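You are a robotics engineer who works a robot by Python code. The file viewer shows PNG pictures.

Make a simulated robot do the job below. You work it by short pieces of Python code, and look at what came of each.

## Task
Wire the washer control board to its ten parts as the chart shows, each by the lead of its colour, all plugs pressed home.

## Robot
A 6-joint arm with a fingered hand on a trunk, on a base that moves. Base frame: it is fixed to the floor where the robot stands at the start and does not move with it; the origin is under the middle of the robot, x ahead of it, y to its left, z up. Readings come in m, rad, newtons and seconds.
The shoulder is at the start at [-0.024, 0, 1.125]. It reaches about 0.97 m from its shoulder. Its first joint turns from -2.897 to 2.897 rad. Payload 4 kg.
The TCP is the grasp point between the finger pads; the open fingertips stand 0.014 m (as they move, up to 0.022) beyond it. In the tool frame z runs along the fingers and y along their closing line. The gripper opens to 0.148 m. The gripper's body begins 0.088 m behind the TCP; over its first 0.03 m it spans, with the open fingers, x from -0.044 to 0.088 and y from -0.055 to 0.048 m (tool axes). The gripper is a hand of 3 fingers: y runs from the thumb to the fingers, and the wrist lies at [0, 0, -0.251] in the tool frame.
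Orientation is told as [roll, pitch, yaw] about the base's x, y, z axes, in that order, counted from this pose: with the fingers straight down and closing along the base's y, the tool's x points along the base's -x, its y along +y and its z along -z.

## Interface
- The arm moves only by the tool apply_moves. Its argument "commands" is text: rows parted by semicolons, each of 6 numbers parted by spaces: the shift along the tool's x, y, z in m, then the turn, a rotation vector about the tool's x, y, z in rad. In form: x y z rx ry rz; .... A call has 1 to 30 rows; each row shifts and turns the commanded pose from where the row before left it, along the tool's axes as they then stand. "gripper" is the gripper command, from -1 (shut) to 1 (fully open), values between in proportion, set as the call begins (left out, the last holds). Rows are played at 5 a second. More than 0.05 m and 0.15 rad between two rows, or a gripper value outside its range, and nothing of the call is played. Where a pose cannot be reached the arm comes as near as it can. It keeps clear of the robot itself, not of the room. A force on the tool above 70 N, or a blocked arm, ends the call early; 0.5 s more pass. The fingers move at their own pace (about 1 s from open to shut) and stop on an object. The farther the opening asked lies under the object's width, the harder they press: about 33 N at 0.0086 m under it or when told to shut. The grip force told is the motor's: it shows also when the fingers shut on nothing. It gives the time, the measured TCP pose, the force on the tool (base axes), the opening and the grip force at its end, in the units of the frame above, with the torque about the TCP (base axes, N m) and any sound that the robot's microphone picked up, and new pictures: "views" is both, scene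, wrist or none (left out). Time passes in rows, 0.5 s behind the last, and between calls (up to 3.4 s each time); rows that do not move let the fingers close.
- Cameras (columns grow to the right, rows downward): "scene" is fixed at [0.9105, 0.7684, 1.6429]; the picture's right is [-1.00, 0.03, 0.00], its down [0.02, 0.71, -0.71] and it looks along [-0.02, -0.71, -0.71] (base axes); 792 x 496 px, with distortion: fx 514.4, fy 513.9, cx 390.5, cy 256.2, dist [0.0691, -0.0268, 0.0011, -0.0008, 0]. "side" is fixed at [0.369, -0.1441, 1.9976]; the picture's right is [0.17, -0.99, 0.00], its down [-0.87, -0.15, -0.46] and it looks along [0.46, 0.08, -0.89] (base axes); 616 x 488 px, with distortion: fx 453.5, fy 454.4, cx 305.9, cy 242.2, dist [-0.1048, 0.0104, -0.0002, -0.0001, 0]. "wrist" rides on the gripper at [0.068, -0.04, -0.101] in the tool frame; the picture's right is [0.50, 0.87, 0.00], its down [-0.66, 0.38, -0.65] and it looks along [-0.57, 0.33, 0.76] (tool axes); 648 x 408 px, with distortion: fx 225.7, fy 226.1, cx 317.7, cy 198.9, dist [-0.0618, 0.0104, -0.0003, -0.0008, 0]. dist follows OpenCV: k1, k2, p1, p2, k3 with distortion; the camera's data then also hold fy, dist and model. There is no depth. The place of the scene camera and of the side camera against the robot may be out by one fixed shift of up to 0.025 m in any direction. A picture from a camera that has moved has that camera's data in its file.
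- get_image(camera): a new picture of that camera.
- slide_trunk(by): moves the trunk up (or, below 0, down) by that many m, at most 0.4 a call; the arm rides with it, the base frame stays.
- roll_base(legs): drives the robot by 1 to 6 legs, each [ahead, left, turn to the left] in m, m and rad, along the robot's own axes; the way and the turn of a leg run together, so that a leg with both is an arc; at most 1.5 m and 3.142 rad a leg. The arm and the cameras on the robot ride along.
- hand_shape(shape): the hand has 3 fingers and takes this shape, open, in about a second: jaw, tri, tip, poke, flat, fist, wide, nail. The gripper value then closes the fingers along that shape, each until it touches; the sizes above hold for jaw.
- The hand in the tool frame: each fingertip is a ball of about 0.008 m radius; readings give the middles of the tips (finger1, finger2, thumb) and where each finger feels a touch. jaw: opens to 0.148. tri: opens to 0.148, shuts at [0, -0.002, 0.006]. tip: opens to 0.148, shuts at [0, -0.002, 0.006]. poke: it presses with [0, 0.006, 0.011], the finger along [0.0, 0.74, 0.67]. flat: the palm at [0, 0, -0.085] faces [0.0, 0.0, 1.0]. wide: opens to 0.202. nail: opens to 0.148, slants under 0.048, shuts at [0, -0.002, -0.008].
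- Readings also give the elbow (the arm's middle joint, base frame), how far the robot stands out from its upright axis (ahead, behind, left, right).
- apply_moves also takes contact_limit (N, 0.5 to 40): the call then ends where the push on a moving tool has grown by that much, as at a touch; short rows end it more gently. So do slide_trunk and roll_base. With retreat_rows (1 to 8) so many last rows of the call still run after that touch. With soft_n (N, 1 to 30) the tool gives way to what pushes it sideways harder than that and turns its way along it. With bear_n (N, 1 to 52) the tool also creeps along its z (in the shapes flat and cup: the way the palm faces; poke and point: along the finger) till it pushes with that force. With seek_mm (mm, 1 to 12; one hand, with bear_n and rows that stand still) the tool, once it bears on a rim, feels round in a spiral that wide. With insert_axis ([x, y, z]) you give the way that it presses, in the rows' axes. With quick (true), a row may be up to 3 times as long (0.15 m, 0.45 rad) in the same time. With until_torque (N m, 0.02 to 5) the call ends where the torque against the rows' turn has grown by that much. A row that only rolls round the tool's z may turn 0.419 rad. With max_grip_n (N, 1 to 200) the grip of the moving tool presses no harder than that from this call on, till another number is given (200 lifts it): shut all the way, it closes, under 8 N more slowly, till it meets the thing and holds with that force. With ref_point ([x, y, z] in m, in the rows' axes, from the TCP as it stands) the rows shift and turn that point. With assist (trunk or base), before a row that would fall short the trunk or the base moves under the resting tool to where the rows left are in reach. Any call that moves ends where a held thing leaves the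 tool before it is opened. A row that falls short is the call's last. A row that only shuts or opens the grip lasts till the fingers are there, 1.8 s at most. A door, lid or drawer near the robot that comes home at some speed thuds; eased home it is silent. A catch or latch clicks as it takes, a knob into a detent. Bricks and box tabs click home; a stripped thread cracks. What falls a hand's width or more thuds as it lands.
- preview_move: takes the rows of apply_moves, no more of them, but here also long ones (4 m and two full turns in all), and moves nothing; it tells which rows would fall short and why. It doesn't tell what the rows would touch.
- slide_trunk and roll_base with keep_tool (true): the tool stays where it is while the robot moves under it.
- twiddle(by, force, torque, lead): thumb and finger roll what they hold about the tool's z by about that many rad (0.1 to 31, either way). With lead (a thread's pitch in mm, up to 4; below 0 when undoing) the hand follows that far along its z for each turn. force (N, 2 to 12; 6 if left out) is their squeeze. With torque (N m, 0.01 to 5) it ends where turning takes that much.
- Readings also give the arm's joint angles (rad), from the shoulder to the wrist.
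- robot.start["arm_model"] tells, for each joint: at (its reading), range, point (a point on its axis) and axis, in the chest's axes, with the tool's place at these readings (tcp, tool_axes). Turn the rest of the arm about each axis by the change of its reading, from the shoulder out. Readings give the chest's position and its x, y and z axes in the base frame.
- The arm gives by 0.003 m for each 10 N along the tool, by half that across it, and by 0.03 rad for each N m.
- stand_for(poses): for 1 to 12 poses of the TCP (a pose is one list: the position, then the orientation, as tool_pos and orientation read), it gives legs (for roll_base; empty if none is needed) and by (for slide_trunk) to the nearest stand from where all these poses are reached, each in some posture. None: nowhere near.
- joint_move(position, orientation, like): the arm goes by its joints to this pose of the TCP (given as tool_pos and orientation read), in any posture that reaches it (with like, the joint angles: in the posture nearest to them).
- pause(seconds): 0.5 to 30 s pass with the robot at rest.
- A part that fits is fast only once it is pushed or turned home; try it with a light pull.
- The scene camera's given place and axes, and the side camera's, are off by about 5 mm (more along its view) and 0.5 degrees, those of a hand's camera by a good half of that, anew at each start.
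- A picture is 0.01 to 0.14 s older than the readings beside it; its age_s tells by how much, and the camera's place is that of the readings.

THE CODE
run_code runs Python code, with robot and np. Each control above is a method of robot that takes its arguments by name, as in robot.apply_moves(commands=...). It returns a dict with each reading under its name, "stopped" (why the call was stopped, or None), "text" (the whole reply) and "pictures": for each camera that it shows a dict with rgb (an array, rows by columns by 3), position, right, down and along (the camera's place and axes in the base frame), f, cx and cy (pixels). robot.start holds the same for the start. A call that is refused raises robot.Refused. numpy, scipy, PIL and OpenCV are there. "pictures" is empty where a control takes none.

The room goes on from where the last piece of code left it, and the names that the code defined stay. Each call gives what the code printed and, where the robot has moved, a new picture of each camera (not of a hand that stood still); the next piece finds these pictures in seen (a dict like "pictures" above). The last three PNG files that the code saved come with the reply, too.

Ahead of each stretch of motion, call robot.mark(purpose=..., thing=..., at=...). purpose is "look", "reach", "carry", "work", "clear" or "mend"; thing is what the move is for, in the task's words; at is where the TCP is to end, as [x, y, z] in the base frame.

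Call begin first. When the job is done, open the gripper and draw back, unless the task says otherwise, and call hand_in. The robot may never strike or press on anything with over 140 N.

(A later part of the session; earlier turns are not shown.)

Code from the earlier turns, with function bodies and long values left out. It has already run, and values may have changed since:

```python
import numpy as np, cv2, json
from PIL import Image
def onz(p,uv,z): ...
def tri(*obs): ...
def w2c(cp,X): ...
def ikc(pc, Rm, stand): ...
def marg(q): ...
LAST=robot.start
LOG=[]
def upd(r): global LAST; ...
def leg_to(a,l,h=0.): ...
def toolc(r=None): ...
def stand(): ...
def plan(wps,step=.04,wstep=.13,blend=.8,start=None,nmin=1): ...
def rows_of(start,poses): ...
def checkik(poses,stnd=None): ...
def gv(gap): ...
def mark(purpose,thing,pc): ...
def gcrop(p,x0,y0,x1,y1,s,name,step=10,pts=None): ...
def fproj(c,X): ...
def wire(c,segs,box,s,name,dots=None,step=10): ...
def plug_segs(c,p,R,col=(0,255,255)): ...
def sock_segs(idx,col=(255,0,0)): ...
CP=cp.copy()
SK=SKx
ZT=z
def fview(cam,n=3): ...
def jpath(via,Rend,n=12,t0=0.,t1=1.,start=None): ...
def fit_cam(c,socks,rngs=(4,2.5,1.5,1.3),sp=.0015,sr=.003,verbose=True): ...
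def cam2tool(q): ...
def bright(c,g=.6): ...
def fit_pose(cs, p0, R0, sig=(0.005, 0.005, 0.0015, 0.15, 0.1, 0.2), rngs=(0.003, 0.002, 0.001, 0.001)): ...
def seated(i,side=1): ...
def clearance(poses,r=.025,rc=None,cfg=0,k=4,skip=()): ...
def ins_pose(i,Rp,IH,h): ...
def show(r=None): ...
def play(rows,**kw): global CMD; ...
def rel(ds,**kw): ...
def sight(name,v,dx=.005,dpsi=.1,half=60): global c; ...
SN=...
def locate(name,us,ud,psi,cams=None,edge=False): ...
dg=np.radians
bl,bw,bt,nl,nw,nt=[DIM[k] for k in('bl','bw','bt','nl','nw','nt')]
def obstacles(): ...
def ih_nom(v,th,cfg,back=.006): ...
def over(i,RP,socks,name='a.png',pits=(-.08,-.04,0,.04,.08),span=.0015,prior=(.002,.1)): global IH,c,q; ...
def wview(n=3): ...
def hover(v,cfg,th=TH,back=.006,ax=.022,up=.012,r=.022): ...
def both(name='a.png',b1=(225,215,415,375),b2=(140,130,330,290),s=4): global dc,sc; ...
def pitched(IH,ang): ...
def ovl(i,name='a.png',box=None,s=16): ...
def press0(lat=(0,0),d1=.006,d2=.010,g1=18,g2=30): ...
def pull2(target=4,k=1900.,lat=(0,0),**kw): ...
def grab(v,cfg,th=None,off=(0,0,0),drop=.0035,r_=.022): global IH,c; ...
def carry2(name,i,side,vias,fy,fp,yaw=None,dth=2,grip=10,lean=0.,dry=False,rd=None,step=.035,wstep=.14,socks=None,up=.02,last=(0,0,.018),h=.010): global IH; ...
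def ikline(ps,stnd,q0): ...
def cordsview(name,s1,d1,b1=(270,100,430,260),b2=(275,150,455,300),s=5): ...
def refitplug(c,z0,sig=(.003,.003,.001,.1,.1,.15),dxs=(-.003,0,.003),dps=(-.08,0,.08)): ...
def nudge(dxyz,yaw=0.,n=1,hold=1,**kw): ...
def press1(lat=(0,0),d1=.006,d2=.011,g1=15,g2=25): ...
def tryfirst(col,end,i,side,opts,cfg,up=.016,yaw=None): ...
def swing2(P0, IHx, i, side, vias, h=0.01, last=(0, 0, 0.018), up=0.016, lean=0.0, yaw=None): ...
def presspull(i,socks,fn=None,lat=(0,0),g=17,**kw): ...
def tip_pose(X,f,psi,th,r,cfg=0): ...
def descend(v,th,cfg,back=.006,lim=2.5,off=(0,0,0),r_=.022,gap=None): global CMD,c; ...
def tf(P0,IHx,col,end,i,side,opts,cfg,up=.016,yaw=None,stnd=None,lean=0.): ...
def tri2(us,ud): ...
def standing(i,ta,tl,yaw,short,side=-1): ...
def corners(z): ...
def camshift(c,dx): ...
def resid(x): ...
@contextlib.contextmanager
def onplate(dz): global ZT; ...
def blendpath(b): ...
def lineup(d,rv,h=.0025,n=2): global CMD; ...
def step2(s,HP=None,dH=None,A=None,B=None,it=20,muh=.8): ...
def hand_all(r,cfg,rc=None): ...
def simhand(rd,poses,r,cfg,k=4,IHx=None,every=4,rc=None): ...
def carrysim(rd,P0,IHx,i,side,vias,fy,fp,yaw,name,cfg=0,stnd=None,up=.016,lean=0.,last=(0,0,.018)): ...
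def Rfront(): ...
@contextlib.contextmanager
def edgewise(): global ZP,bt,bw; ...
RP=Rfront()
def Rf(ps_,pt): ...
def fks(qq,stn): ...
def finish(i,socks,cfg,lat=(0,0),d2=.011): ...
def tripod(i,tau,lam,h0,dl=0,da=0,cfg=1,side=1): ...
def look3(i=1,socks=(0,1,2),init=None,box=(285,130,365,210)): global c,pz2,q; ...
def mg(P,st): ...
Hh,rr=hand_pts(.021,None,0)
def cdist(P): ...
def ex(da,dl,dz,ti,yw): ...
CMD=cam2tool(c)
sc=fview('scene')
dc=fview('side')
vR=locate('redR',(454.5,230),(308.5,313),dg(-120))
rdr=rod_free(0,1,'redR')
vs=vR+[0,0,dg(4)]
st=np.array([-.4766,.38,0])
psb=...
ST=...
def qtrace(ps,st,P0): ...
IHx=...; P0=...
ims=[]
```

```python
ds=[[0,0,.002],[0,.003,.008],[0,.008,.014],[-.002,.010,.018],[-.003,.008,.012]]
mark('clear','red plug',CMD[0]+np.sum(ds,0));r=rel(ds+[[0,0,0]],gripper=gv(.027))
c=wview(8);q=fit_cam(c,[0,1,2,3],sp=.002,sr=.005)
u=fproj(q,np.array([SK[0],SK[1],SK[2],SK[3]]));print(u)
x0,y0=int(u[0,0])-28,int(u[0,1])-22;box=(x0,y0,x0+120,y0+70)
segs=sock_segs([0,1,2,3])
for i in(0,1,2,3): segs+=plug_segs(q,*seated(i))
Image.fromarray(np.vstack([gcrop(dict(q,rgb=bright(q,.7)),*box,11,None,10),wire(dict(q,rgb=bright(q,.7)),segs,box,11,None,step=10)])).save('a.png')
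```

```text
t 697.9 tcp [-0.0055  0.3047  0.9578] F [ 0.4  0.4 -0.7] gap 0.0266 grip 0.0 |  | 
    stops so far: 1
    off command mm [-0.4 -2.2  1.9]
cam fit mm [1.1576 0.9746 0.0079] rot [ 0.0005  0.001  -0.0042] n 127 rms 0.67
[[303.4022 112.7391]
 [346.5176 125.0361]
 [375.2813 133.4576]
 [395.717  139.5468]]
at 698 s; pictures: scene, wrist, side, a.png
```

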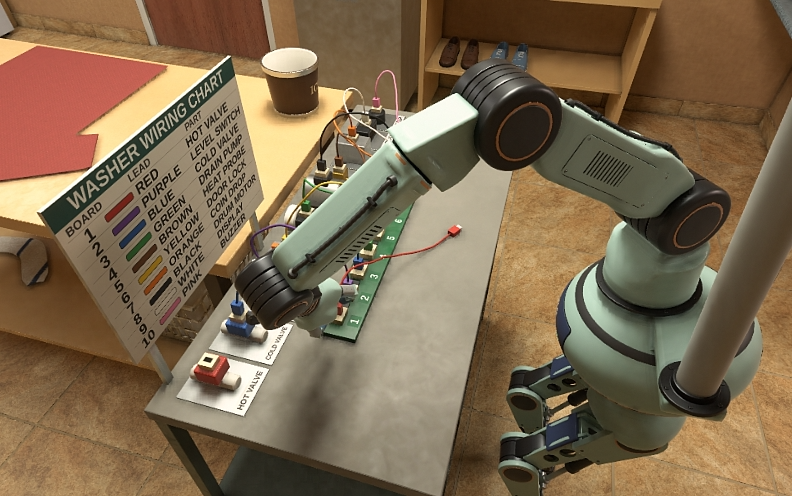

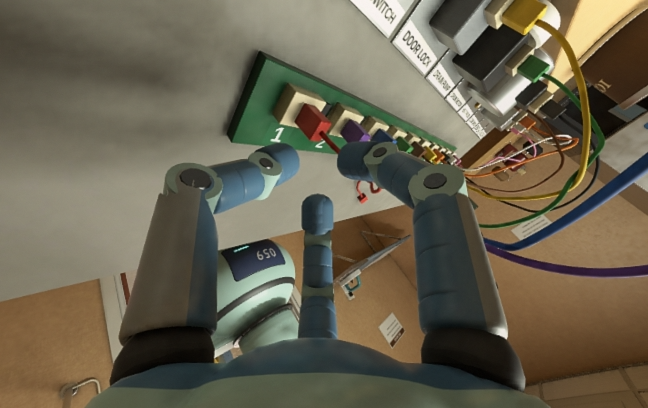

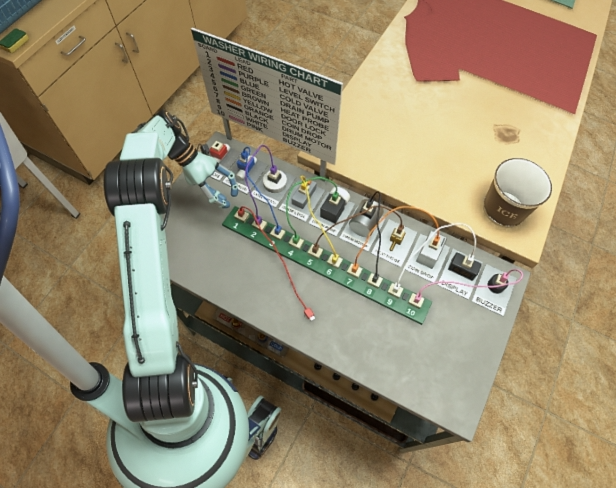

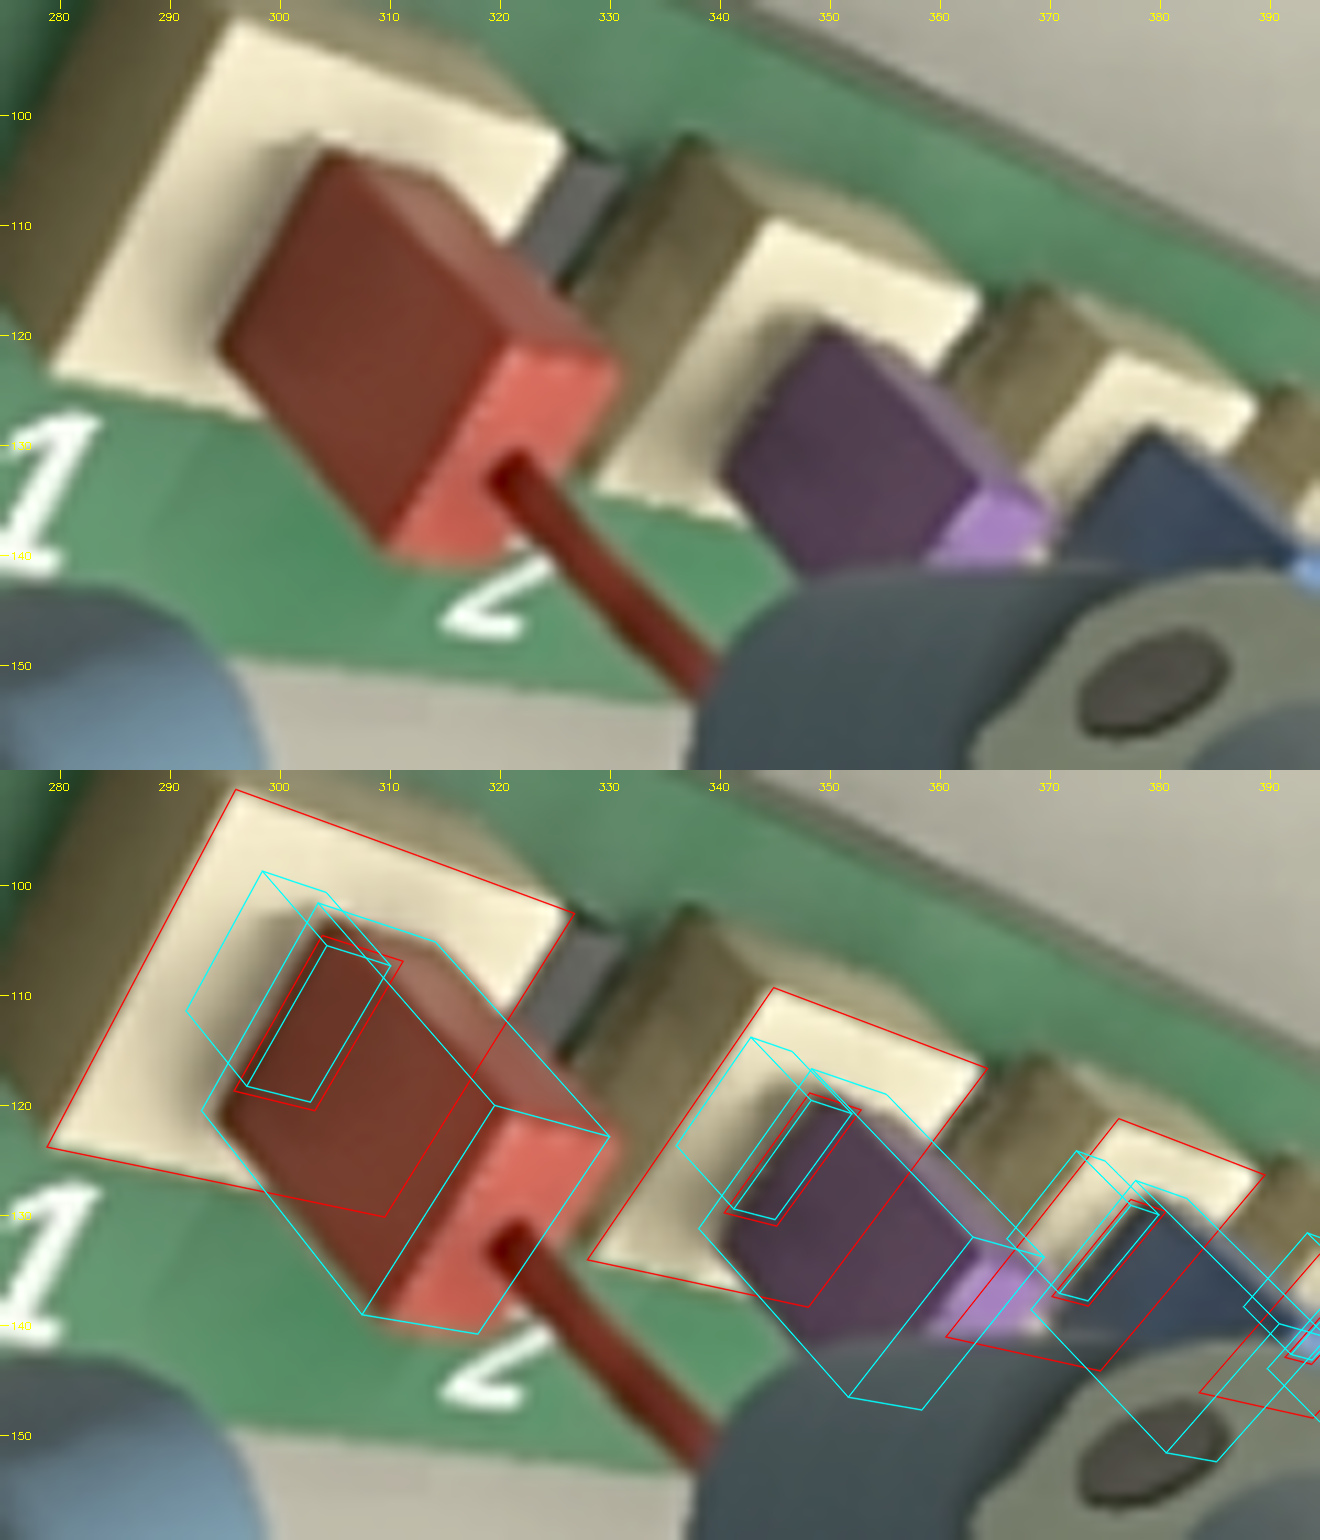

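```python
sc=fview('scene',8);dc=fview('side',8)
for i,ss in((0,[0,1]),(1,[0,1,2]),(2,[1,2,3])):
    qq=fit_cam(q,[i],sp=.001,sr=.002,verbose=False)
    for ks in([qq],[qq,fit_cam(dc,ss,sp=.002,sr=.004,verbose=False)]):
        z=fit_pose(ks,*standing(i,0,0,0,.0015),sig=(.0005,.0005,.003,.04,.05,.05),rngs=(.0015,.001,.001));n_=z[0]+z[1][:,0]*(bl/2+nl)-SK[i];print('   ',SN[i],len(ks),'short %.1f'%((n_[2]+nl)*1e3),np.round(np.degrees(-z[1][:2,0]),1))
Image.fromarray(np.hstack([gcrop(dict(sc,rgb=bright(sc,.8)),320,225,390,330,9,None,10),gcrop(dict(dc,rgb=bright(dc,.8)),225,180,330,285,9,None,10)])).save('a.png')
```

```text
pose [0.0005 0.2699 0.0386] nose dir [-0.029   0.0087 -0.9995] psi 2.850 width dir [ 0.9994 -0.0177 -0.0292] rms 0.61
    board socket 1 1 short 1.9 [ 1.7 -0.5]
pose [0.0006 0.2702 0.0388] nose dir [-0.0198  0.0113 -0.9997] psi 2.623 width dir [ 0.9998 -0.0078 -0.0199] rms 0.72
    board socket 1 2 short 2.1 [ 1.1 -0.6]
pose [-0.0002  0.2101  0.039 ] nose dir [-0.0158 -0.0503 -0.9986] psi -1.876 width dir [ 0.9993 -0.0351 -0.0141] rms 0.67
    board socket 2 1 short 2.3 [0.9 2.9]
pose [-0.0001  0.2106  0.039 ] nose dir [-0.009  -0.0078 -0.9999] psi -2.428 width dir [ 0.9997 -0.0229 -0.0088] rms 0.72
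    board socket 2 2 short 2.3 [0.5 0.4]
pose [-0.0003  0.1501  0.0382] nose dir [-0.0538 -0.0004 -0.9986] psi -3.134 width dir [ 0.9963 -0.0665 -0.0536] rms 0.69
    board socket 3 1 short 1.6 [3.1 0. ]
pose [-0.      0.149   0.0379] nose dir [-0.0301  0.0537 -0.9981] psi 2.082 width dir [ 0.9995  0.0106 -0.0296] rms 0.76
    board socket 3 2 short 1.3 [ 1.7 -3.1]
at 698 s; pictures: a.png
```

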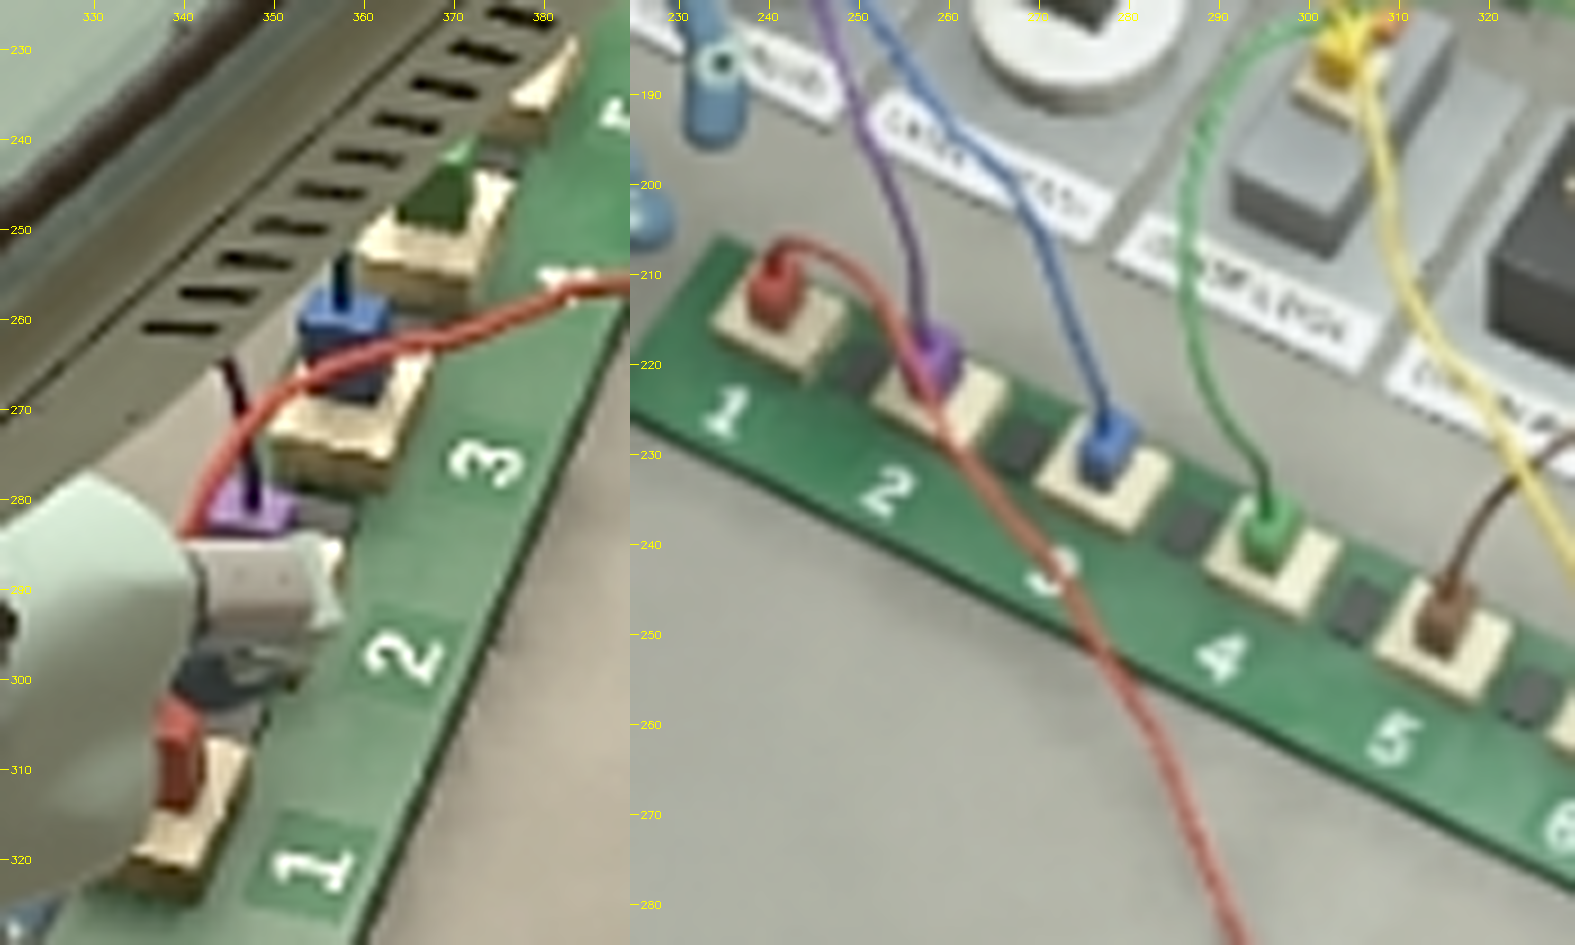

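```python
P=toolc();print([mg(P,s) for s in(.1,.2,.3,.37)],leg_to(-.4766,.37))
mark('reach','red lead, plug',P[0])
r=upd(robot.roll_base(legs=[leg_to(-.4766,.37)],keep_tool=True));CMD=toolc();show();print(stand(),CMD[0]-P[0],LAST['joint angles'],LAST['trunk travel left (down, up)'] if 'trunk travel left (down, up)' in LAST else '')
c=wview(5);q=fit_cam(c,[0,1,2,3],rngs=(8,4,2.5,1.5,1.3),sp=.004,sr=.008);print(cam2tool(q)[0]-CMD[0])
```

```text
[' 0.56', ' 0.59', ' 0.64', ' 0.70'] [0.0012238820150486476, 0.27002779249036873, -0.009279403076257964]
t 706.8 tcp [-0.0053  0.3139  0.9574] F [-0.5  0.  -0.2] gap 0.0272 grip 0.1 | stopped in leg 1: the robot was blocked (the scanner: something stands | 
    stops so far: 2
    stopped in leg 1: the robot was blocked (the scanner: something stands in the base's way); the commanded pose is now the measured one
[-0.48    0.3689 -0.0007] [ 0.0002  0.0092 -0.0004] [-0.199, 0.517, 0.0, 1.813, -0.829, 1.004, 2.307] [-0.275, 0.042]
cam fit mm [ 0.9359  0.2272 -0.6856] rot [-0.0016  0.0016 -0.0043] n 130 rms 0.71
[0.0003 0.001  0.0006]
at 707 s; pictures: scene, wrist, side
```

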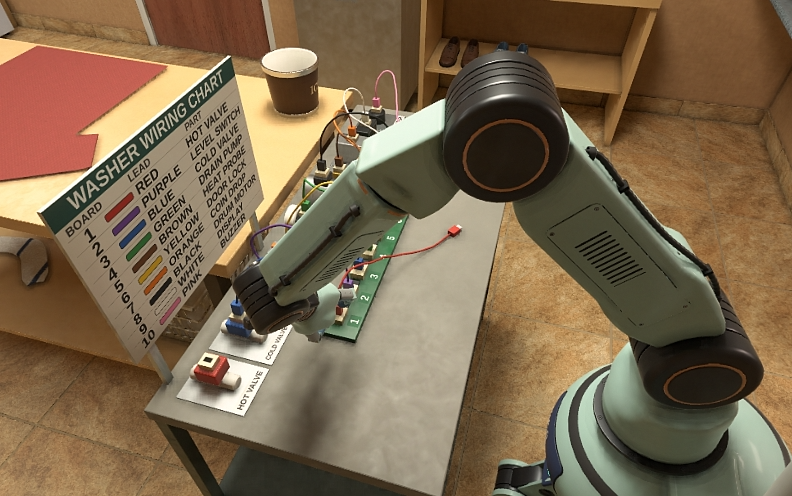

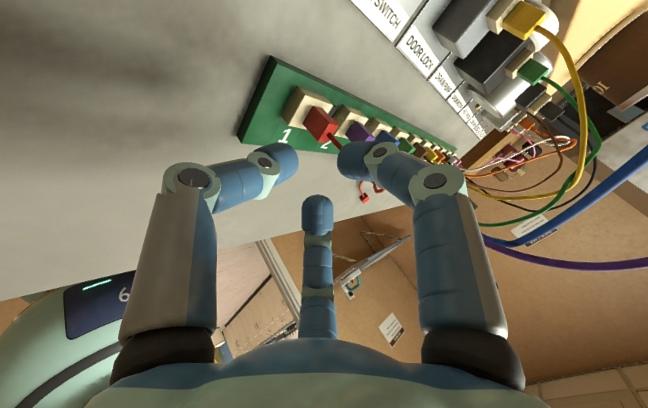

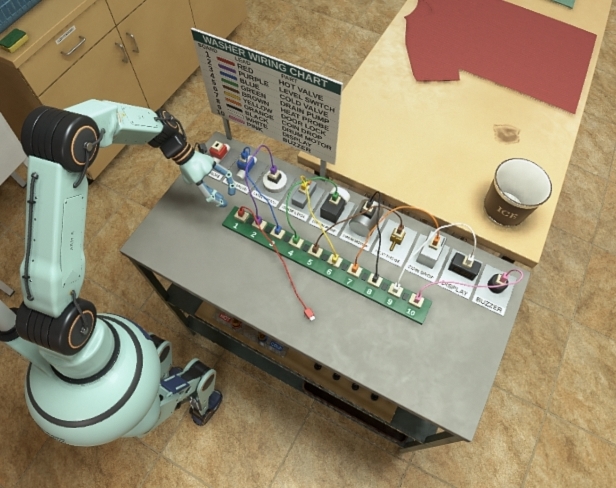

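```python
sc=fview('scene');dc=fview('side');vR=locate('redR',(454.5,230),(308.5,313),dg(-120));vs=vR+[0,0,dg(4)]
hv=hover(vs,0,th=dg(52));print(np.round(ikc(*hv,stand())[0],2))
for vias,t0,t1 in(([(-.06,.31,.13),(-.14,.18,.135),(-.16,.04,.09)],0,.92),([(-.08,.29,.125),(-.16,.14,.125)],0,.92)):
    wps=jpath([np.array([a,l,ZT+h]) for a,l,h in vias]+[hv[0]+[0,0,.02],hv[0]],hv[1],t0=t0,t1=t1,start=CMD)
    s0,ps=plan(wps,.045,.149,.8,start=CMD);print(len(ps),checkik(ps),clearance(ps,r=.0215,cfg=0,k=6))
for p,R in ps[::2]: print(np.round(p-[0,0,ZT],3),np.round(-R[:,2],2),'cam',np.round(Hh[42]@R.T+p-[0,0,ZT],3))
```

```text
top at [-0.1614 -0.0371  0.0091]
pose [-0.1596 -0.0374  0.0055] nose dir [-0.5009 -0.8653  0.0203] psi -2.096 width dir [ 0.8655 -0.5007  0.0152] rms 0.72
[[ 0.44  0.7   0.    1.85 -1.18  0.95 -0.59]
 [ 0.44  0.7   0.    1.85  1.96 -0.95  2.55]]
21 margin 0.42 reach 0.501 jump 0.17 [((19.3, 20, 12), 'redR'), ((20.4, 20, 47), 'cord green'), ((23.6, 20, 12), 'cord red'), ((25.8, 20, 0), 'table'), ((36.7, 20, 47), 'cord blue'), ((47.6, 20, 20), 'board')]
21 margin 0.39 reach 0.500 jump 0.17 [((19.3, 20, 12), 'redR'), ((20.4, 20, 47), 'cord green'), ((23.6, 20, 12), 'cord red'), ((25.8, 20, 0), 'table'), ((36.7, 20, 47), 'cord blue'), ((47.6, 20, 20), 'board')]
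[-0.015  0.311  0.101] [-0.01  0.62  0.79] cam [0.054 0.419 0.155]
[-0.054  0.298  0.115] [0.03 0.64 0.77] cam [0.001 0.42  0.153]
[-0.086  0.278  0.125] [0.06 0.66 0.75] cam [-0.05   0.409  0.15 ]
[-0.107  0.24   0.125] [0.1  0.68 0.73] cam [-0.091  0.377  0.144]
[-0.127  0.203  0.125] [0.14 0.69 0.71] cam [-0.132  0.34   0.145]
[-0.147  0.165  0.125] [0.18 0.7  0.69] cam [-0.171  0.299  0.152]
[-0.159  0.127  0.12 ] [0.22 0.71 0.67] cam [-0.198  0.254  0.16 ]
[-0.157  0.088  0.106] [0.26 0.71 0.66] cam [-0.205  0.205  0.162]
[-0.154  0.049  0.091] [0.29 0.71 0.64] cam [-0.205  0.154  0.167]
[-0.152  0.01   0.077] [0.33 0.71 0.62] cam [-0.197  0.1    0.172]
[-0.15  -0.018  0.047] [0.35 0.71 0.62] cam [-0.192  0.067  0.148]
at 707 s; pictures: a.png
```

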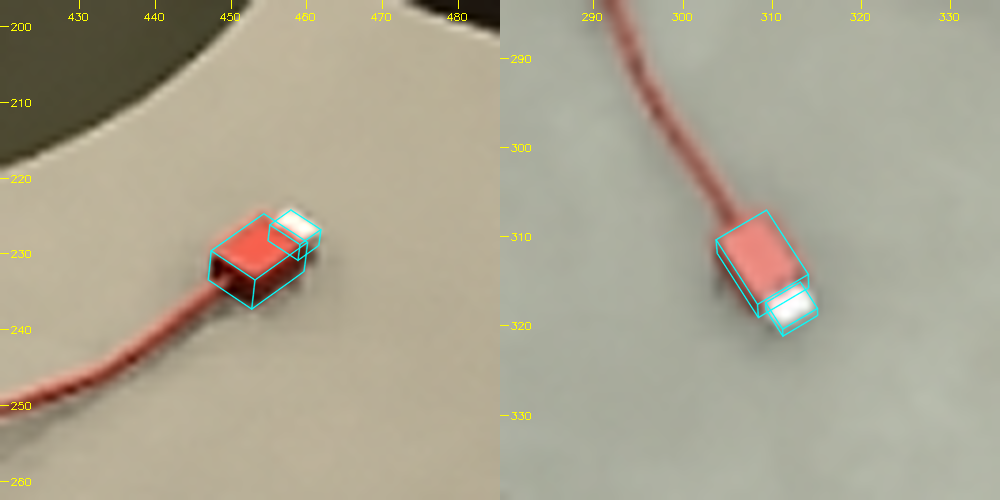

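```python
mark('reach','red lead, plug',hv[0]);CFG=0
r=play(rows_of(CMD,ps)+[np.zeros(6)]*2)
w=sight('redR',vR);print(w,np.degrees(w[2]))
vs=w+[0,0,dg(4)];P0,IHx=ih_nom(vs,dg(52),0);IHx=pitched(IHx,dg(1))
for vias,fy,fp in(([(-.16,.02,.09),(-.17,.18,.17),(-.11,.36,.22),(.03,.46,.23),(.14,.46,.18)],[.05,.3,.65,.95,1],[.15,.5,.85,1,1]),
                  ([(-.165,.02,.08),(-.175,.18,.15),(-.12,.35,.19),(.01,.45,.20),(.125,.46,.165)],[.05,.3,.62,.9,1],[.1,.4,.72,.93,1]),
                  ([(-.165,.02,.08),(-.175,.18,.15),(-.12,.35,.19),(.01,.45,.20),(.125,.46,.165)],[.1,.4,.72,.95,1],[.05,.25,.55,.85,1])):
    rb,psb=carrysim(rdr,P0,IHx,10,1,vias,fy,fp,-np.pi,'redR',lean=.025);qtrace(psb,stand(),P0)
```

```text
t 711.6 tcp [-0.1508 -0.0183  0.9051] F [ 0.3 -0.1  0. ] gap 0.0272 grip 0.2 |  | 
    stops so far: 2
    off command mm [-0.6 -0.1 -1.4]
flat [-0.1598 -0.0372 -2.0867] moved [-0.0002  0.0001  0.0088]
[-0.1598 -0.0372 -2.0867] -119.5601355076423
[(-0.16, 0.02, 0.09), (-0.17, 0.18, 0.17), (-0.11, 0.36, 0.22), (0.03, 0.46, 0.23), (0.14, 0.46, 0.18)] 30 margin 0.26 reach 0.700 jump 0.40 [((18.4, 28, 24), 'sock10'), ((19.9, 28, 8), 'chart'), ((23.9, 28, 8), 'postL')]
 force [0.0, 0.0, 0.0, 0.0, 0.0, 0.0, 0.0, 0.0, 0.0, 0.0, 0.0, 0.0, 0.0, 0.0, 0.0, 0.0, 0.0] max 0.00 
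 dist [16, 18, 21, 25, 32, 34, 35, 34, 33, 32, 32, 32, 34, 36, 37, 37, 36]
  p [0.153 0.45  0.077] nose [ 0.03  0.   -1.  ] face [0.01 1.   0.  ] twist -4.41 [[0.009, 0.274, 0.095], [0.042, 0.291, 0.146], [0.084, 0.323, 0.18], [0.122, 0.373, 0.189], [0.145, 0.424, 0.162], [0.152, 0.449, 0.105]]
  cord in the tool frame: angle from +y [-1.0, -3.0, -6.0, -9.0, -14.0, -18.0, -24.0, -29.0, -34.0] z [-0.02, -0.035, -0.041, -0.036, -0.024, -0.005, 0.016, 0.039, 0.063]
   start [ 0.46  0.76  0.    1.84 -1.24  0.91 -0.53] end [-0.37  1.04  0.    0.73 -0.65  1.51  2.08] margin 0.26 jump 0.40
   start [ 0.46  0.76  0.    1.84  1.9  -0.91  2.61] end [-0.37  1.04  0.    0.73 -0.65  1.51  2.08] margin -0.27 jump 6.23
[(-0.165, 0.02, 0.08), (-0.175, 0.18, 0.15), (-0.12, 0.35, 0.19), (0.01, 0.45, 0.2), (0.125, 0.46, 0.165)] 28 margin 0.31 reach 0.700 jump 0.34 [((18.4, 26, 24), 'sock10'), ((19.9, 26, 8), 'chart'), ((23.9, 26, 8), 'postL')]
 force [0.0, 0.0, 0.0, 0.0, 0.0, 0.0, 0.0, 0.0, 0.0, 0.0, 0.0, 0.0, 0.0, 0.0, 0.0, 0.0] max 0.00 
 dist [16, 17, 20, 23, 26, 32, 34, 34, 33, 32, 32, 32, 34, 36, 37, 36]
  p [0.153 0.45  0.077] nose [ 0.03  0.   -1.  ] face [0.01 1.   0.  ] twist -4.41 [[0.009, 0.274, 0.095], [0.042, 0.291, 0.146], [0.084, 0.323, 0.18], [0.122, 0.373, 0.189], [0.145, 0.424, 0.162], [0.152, 0.449, 0.105]]
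  cord in the tool frame: angle from +y [-1.0, -3.0, -6.0, -9.0, -14.0, -18.0, -24.0, -29.0, -34.0] z [-0.02, -0.035, -0.041, -0.036, -0.024, -0.005, 0.016, 0.039, 0.063]
   start [ 0.46  0.76  0.    1.84 -1.24  0.91 -0.53] end [-0.37  1.04  0.    0.73 -0.65  1.51  2.08] margin 0.31 jump 0.34
   start [ 0.46  0.76  0.    1.84  1.9  -0.91  2.61] end [-0.37  1.04  0.    0.73  2.49 -1.51 -1.06] margin -0.27 jump 6.23
[(-0.165, 0.02, 0.08), (-0.175, 0.18, 0.15), (-0.12, 0.35, 0.19), (0.01, 0.45, 0.2), (0.125, 0.46, 0.165)] 28 margin 0.48 reach 0.700 jump 0.27 [((18.4, 26, 24), 'sock10'), ((19.9, 26, 8), 'chart'), ((22.0, 0, 47), 'cord green')]
 force [0.0, 0.0, 0.0, 0.0, 0.0, 0.0, 0.0, 0.0, 0.0, 0.0, 0.0, 0.0, 0.0, 0.0, 0.0, 0.0] max 0.00 
 dist [16, 19, 27, 26, 27, 29, 30, 33, 34, 33, 31, 32, 34, 36, 37, 36]
  p [0.153 0.45  0.077] nose [ 0.03  0.   -1.  ] face [0.01 1.   0.  ] twist -4.41 [[0.009, 0.274, 0.095], [0.042, 0.291, 0.146], [0.084, 0.323, 0.18], [0.122, 0.373, 0.189], [0.145, 0.424, 0.162], [0.152, 0.449, 0.105]]
  cord in the tool frame: angle from +y [-1.0, -3.0, -6.0, -9.0, -14.0, -18.0, -24.0, -29.0, -34.0] z [-0.02, -0.035, -0.041, -0.036, -0.024, -0.005, 0.016, 0.039, 0.063]
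   start [ 0.46  0.76  0.    1.84 -1.24  0.91 -0.53] end [-0.37  1.04  0.    0.73 -0.65  1.51  2.08] margin 0.48 jump 0.27
   start [ 0.46  0.76  0.    1.84  1.9  -0.91  2.61] end [-0.37  1.04  0.    0.73  2.49 -1.51 -1.06] margin -0.28 jump 6.22
at 712 s; pictures: scene, wrist, side, a.png
```

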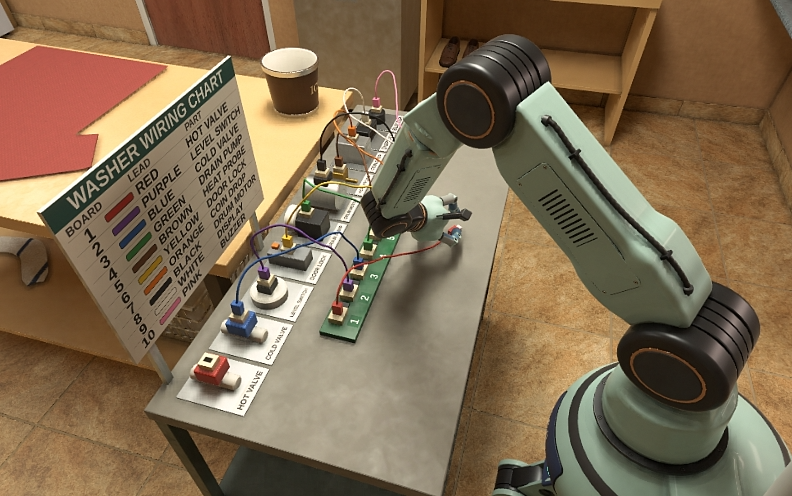

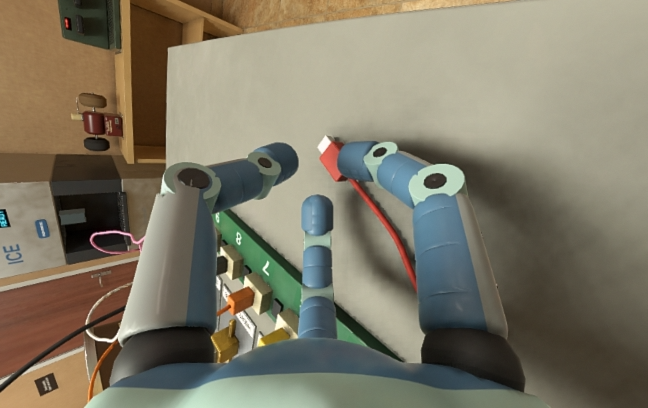

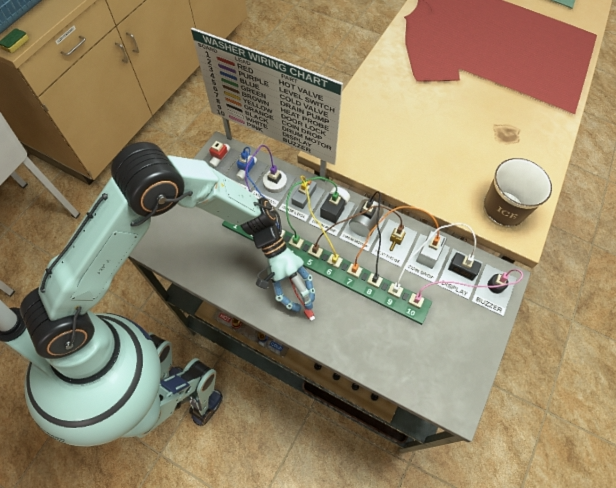

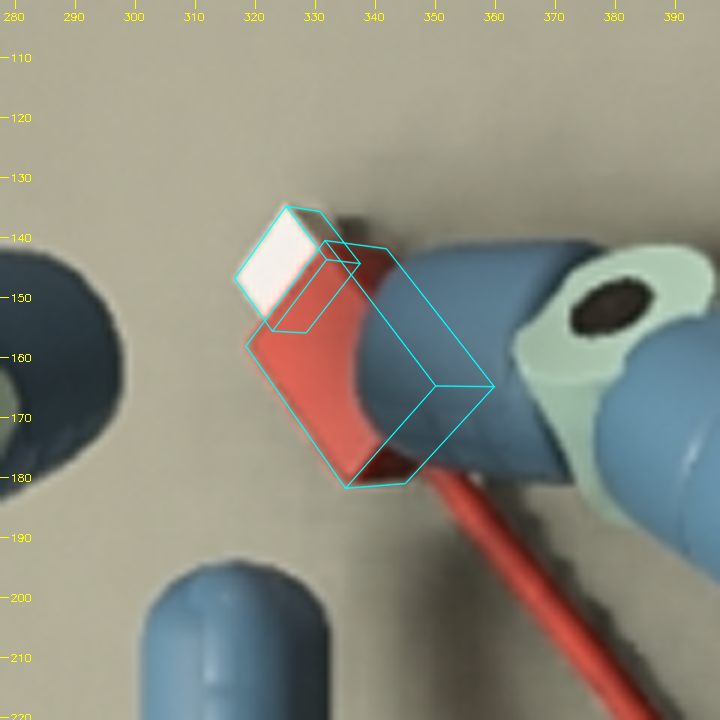

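```python
both('a.png',(25,190,205,400),(170,10,350,220),4)
for us,ud in(((38.5,212),(191,29)),((135.5,363),(211.5,114))): print(tri((sc,us),(dc,ud))[0]-[0,0,ZT])
O=obstacles();print(O['chart'],O['postL'])
for p,R in psb[-8:]+[ins_pose(10,RP,IHx,-nl)]: print(np.round(p-[0,0,ZT],3),'cam',np.round(Hh[42]@R.T+p-[0,0,ZT],3),'stalk',np.round(Hh[43]@R.T+p-[0,0,ZT],3),'wrist',np.round(Hh[47]@R.T+p-[0,0,ZT],3))
```

```text
[0.2258 0.5097 0.4081]
[0.2245 0.5082 0.1081]
([0.23, 0.3, 1.125], [0.006, 0.21, 0.15]) ([0.236, 0.472, 0.93], [0.008, 0.008, 0.08])
[-0.012  0.433  0.198] cam [0.041 0.526 0.286] stalk [0.021 0.509 0.297] wrist [-0.035  0.513  0.434]
[0.013 0.447 0.197] cam [0.075 0.54  0.28 ] stalk [0.053 0.527 0.291] wrist [-0.005  0.547  0.426]
[0.044 0.453 0.19 ] cam [0.109 0.549 0.266] stalk [0.087 0.537 0.279] wrist [0.028 0.568 0.411]
[0.077 0.456 0.18 ] cam [0.145 0.554 0.25 ] stalk [0.122 0.544 0.263] wrist [0.065 0.586 0.393]
[0.109 0.459 0.168] cam [0.181 0.558 0.233] stalk [0.158 0.55  0.246] wrist [0.102 0.603 0.372]
[0.134 0.461 0.148] cam [0.208 0.561 0.21 ] stalk [0.185 0.554 0.223] wrist [0.129 0.612 0.348]
[0.15  0.463 0.119] cam [0.224 0.563 0.18 ] stalk [0.2   0.556 0.194] wrist [0.145 0.614 0.318]
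[0.153 0.463 0.102] cam [0.226 0.564 0.164] stalk [0.203 0.557 0.177] wrist [0.148 0.614 0.302]
[0.153 0.463 0.083] cam [0.226 0.564 0.144] stalk [0.203 0.557 0.158] wrist [0.148 0.614 0.282]
at 712 s; pictures: a.png
```

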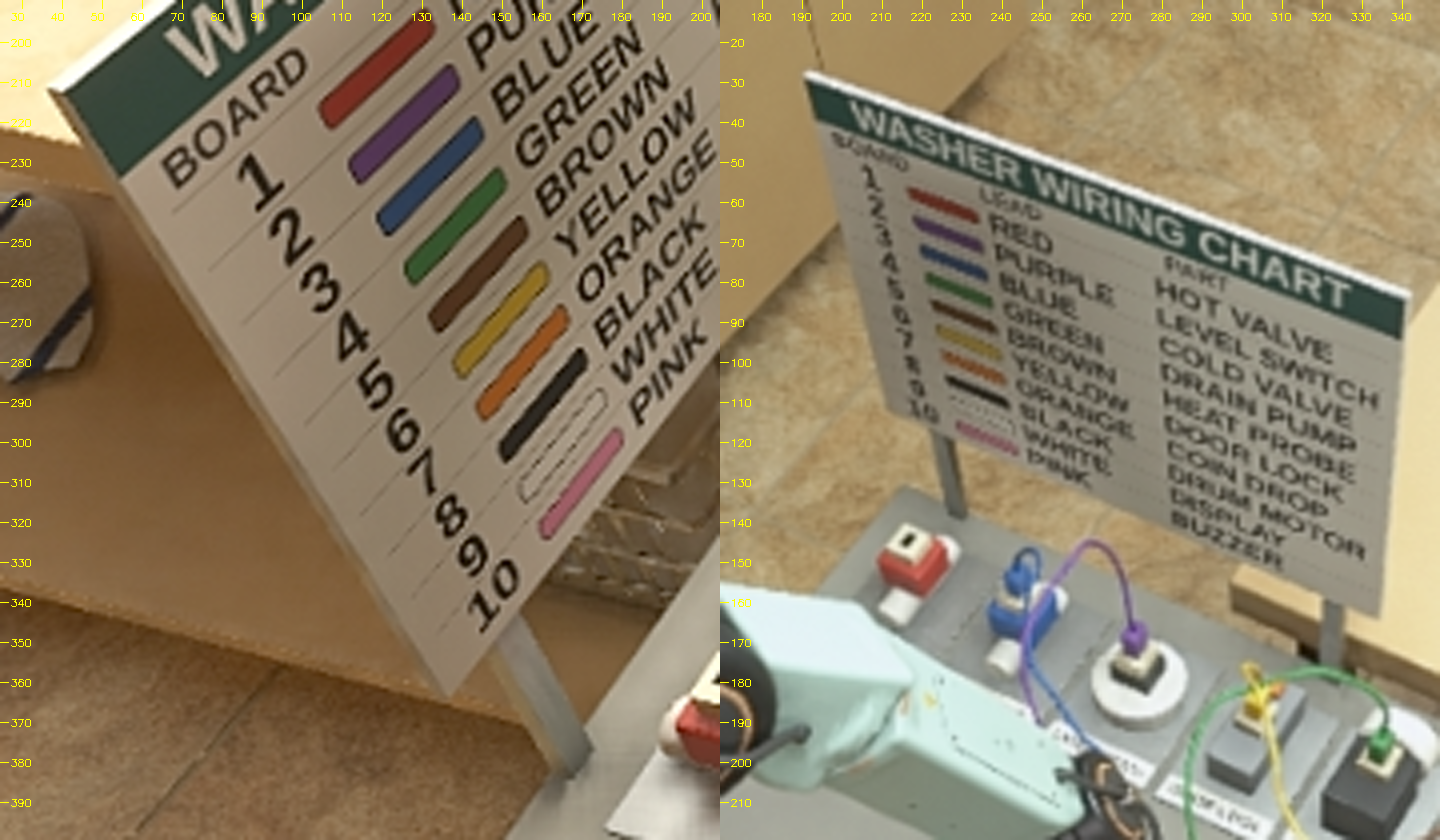

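```python
mark('reach','red lead, plug',np.r_[w[:2],ZT+.012])
w,m,ok=grab(w,0,th=dg(52),off=(0,0,dg(3.5)),r_=.0213)
```

```text
t 714.2 tcp [-0.1592 -0.0328  0.8815] F [-0.1 -0.3  0.6] gap 0.0273 grip 0.1 |  | 
    stops so far: 2
    off command mm [-1.2  0.7  3.4]
flat [-0.1602 -0.0378 -2.0814] moved [-0.0004 -0.0006  0.0053]
pair in the plug frame mm [[-6.5, -19.3, 3.8], [-8.5, 17.1, 3.3]] r [20.3 21.5 21.1] touch []
t 715.4 tcp [-0.1567 -0.0333  0.8782] F [-0.1  0.8  0.9] gap 0.0171 grip 4.9 |  | 
    tips [[0.0134, 0.0057, 0.0044], [-0.0159, 0.0058, 0.0051], [0.0003, -0.0116, 0.0047]] touch [[0.0087, 0.0053, 0.0064], [-0.0095, 0.0058, 0.0053], None]
    stops so far: 2
    off command mm [0.8 0.5 3.6]
r [14.6 16.9 11.6] touch [1, 1, 0]
coarse [ 2.5  0.  -0.5] 0 in hand: theta 50.7 tips [[-6.5, -14.4, 3.1], [-7.0, 14.9, 2.9], [4.3, -1.0, 16.4]] n 83 rms 0.26 moved [ 0.2 -0.3 -1.3] [-0.01 -0.02 -0.03]
at 716 s; pictures: scene, wrist, side, a.png
```

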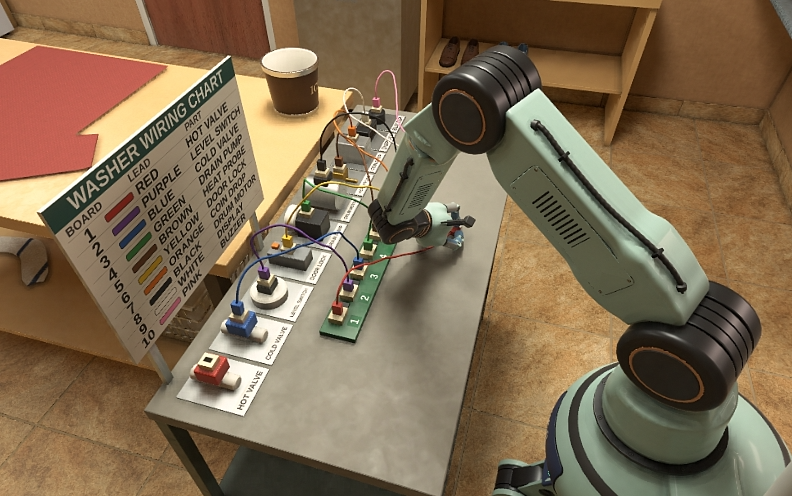

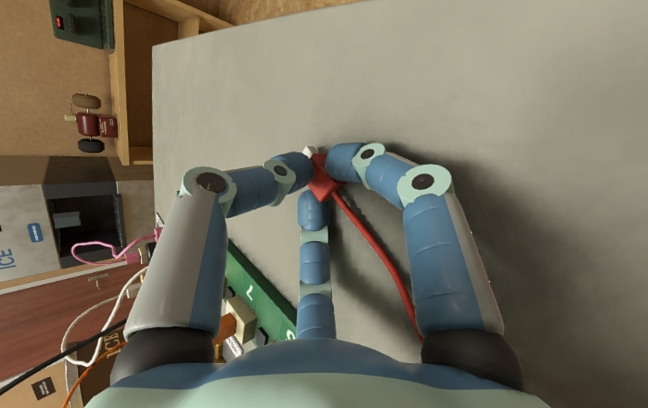

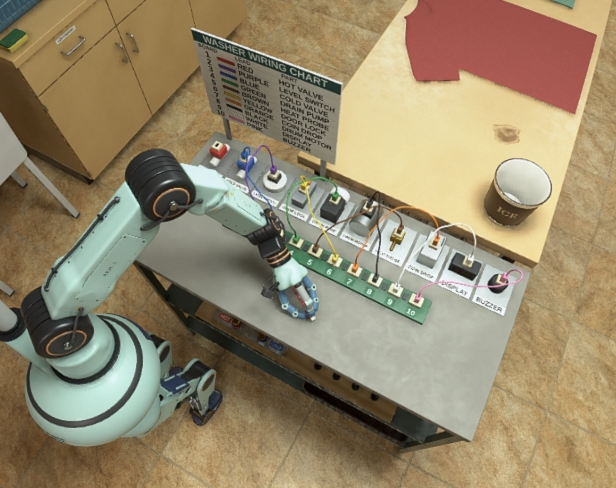

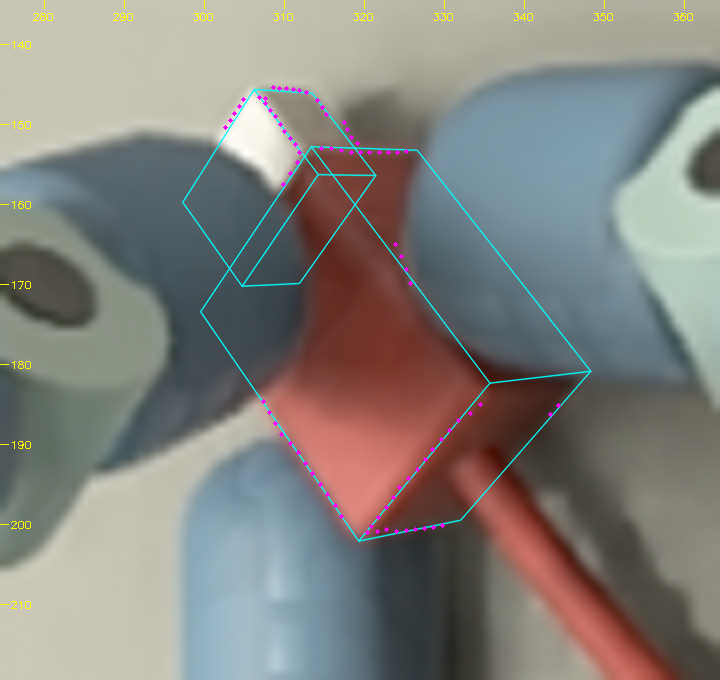

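```python
CMD=cam2tool(c)
vias=[(-.165,.02,.08),(-.175,.18,.15),(-.12,.35,.19),(.01,.45,.20),(.125,.46,.165)];fy=[.1,.4,.72,.95,1];fp=[.07,.28,.57,.86,1]
ps=carry2('redR',10,1,vias,fy,fp,yaw=-np.pi,dth=2.5,lean=.02,up=.016,dry=True,h=.011)
assert len(ps)<=29
d,rv=carry2('redR',10,1,vias,fy,fp,yaw=-np.pi,dth=2.5,lean=.02,up=.016,socks=[10,11],h=.011)
```

```text
28 rows margin 0.41 reach 0.708 jump 0.27
[((16.9, 26, 8), 'chart'), ((20.9, 26, 8), 'postL'), ((21.8, 0, 47), 'cord green'), ((22.4, 26, 24), 'sock10'), ((31.4, 26, 24), 'part10')]
28 rows margin 0.41 reach 0.708 jump 0.27
[((16.9, 26, 8), 'chart'), ((20.9, 26, 8), 'postL'), ((21.8, 0, 47), 'cord green'), ((22.4, 26, 24), 'sock10'), ((31.4, 26, 24), 'part10')]
t 721.9 tcp [0.1538 0.4612 0.9626] F [ 0.1 -0.4 -1.2] gap 0.0168 grip 9.5 |  | 
    tips [[0.0137, 0.0039, 0.005], [-0.0154, 0.0046, 0.0039], [0.0003, -0.0083, 0.0025]] touch [[0.0089, 0.0041, 0.0046], [-0.009, 0.004, 0.0042], [0.0007, -0.0022, 0.006]]
    stops so far: 2
    off command mm [-0.   0.8 -1.7]
coarse [0. 0. 1.] -0.08 in hand: theta 52.0 tips [[-5.8, -14.2, 2.9], [-6.8, 14.9, 2.5], [-0.1, -0.6, 13.8]] n 89 rms 0.27 moved [ 0.5 -0.7 -0.2] [0.03 0.06 0.04]
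socket fit mm [ 1.4  0.5 -0.5] n 56 rms 0.45
nose - slot mm [-0.2  4.2  9. ] plug rot [ 0.017  0.039 -0.034]
at 722 s; pictures: scene, wrist, side, a.png
```

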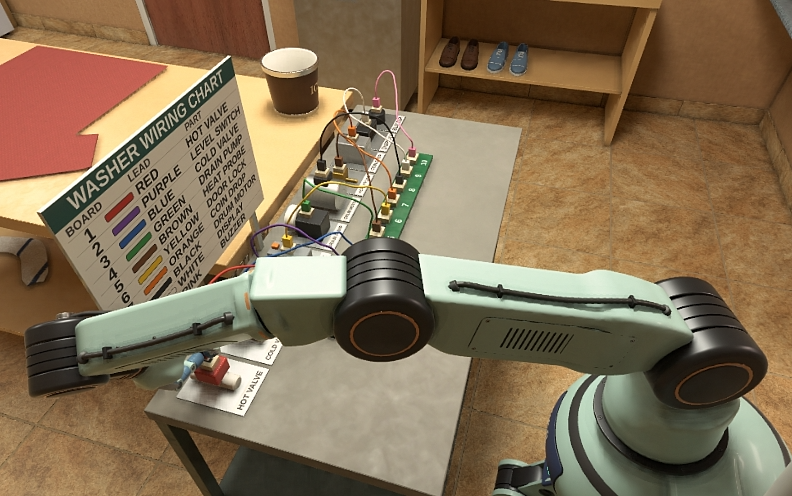

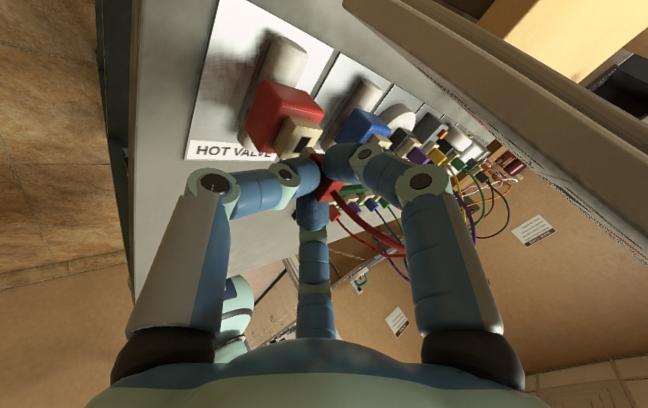

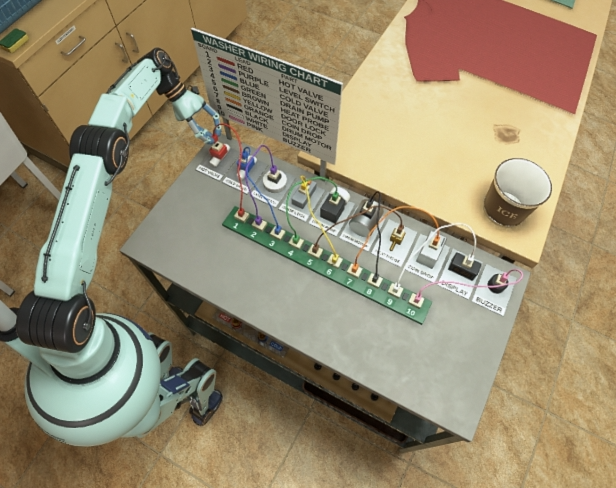

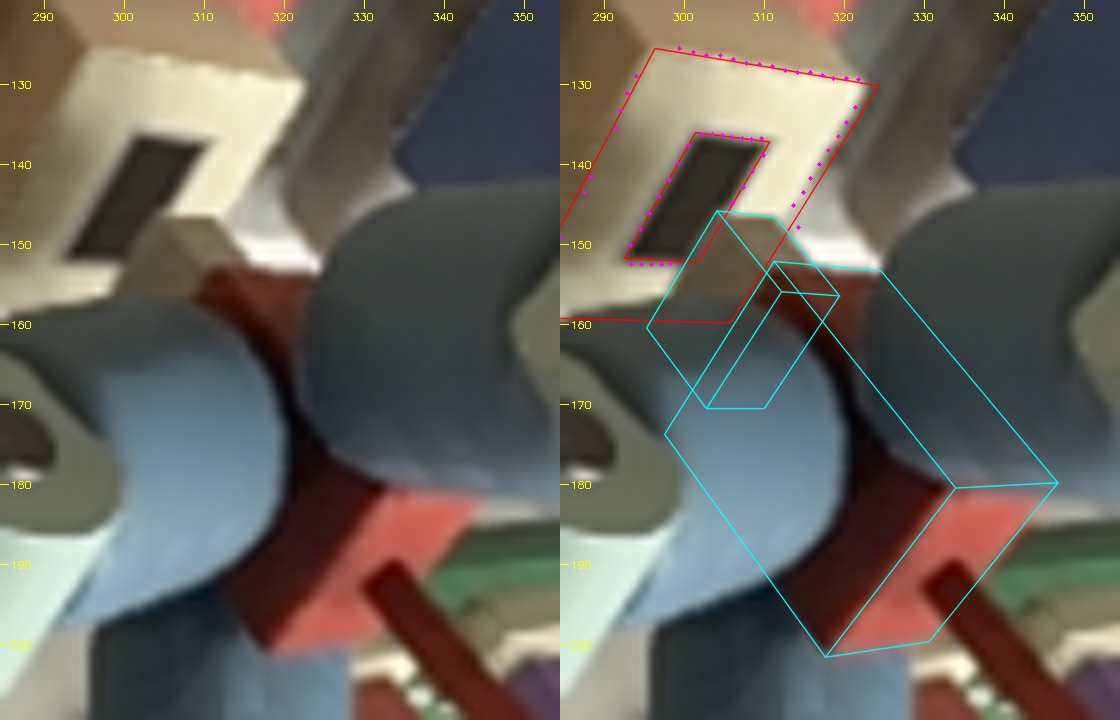

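```python
r=lineup(d*[.9,1.,1],rv*[.8,.6,.6],h=.0033)
d,rv=over(10,RP,[10,11],pits=(-.03,0,.03),span=.001,prior=(.001,.05));ovl(10,'b.png',box=(285,128,330,171))
```

```text
t 722.7 tcp [0.153  0.4573 0.9586] F [-0.4 -0.  -0.8] gap 0.0167 grip 10.2 |  | 
    tips [[0.0137, 0.0039, 0.005], [-0.0144, 0.0059, 0.0055], [0.0003, -0.0083, 0.0025]] touch [[0.0088, 0.0041, 0.0048], [-0.009, 0.0059, 0.0047], [0.0003, -0.0022, 0.0059]]
    stops so far: 2
    off command mm [-0.7 -1.4  1.8]
coarse [-0.5  0.  -0.5] -0.03 in hand: theta 51.4 tips [[-6.0, -14.1, 2.9], [-6.2, 14.0, 1.4], [-0.0, -1.0, 14.2]] n 86 rms 0.34 moved [ 0.1 -0.3  0.4] [-0.03  0.02  0.01]
socket fit mm [ 1.1  0.5 -0.8] n 39 rms 0.38
nose - slot mm [-0.4 -1.7  5. ] plug rot [0.015 0.037 0.024]
px per mm a,l,z [[0.71, -1.23], [-1.16, -0.11], [0.77, 1.01]]
at 723 s; pictures: scene, wrist, side, a.png, b.png
```

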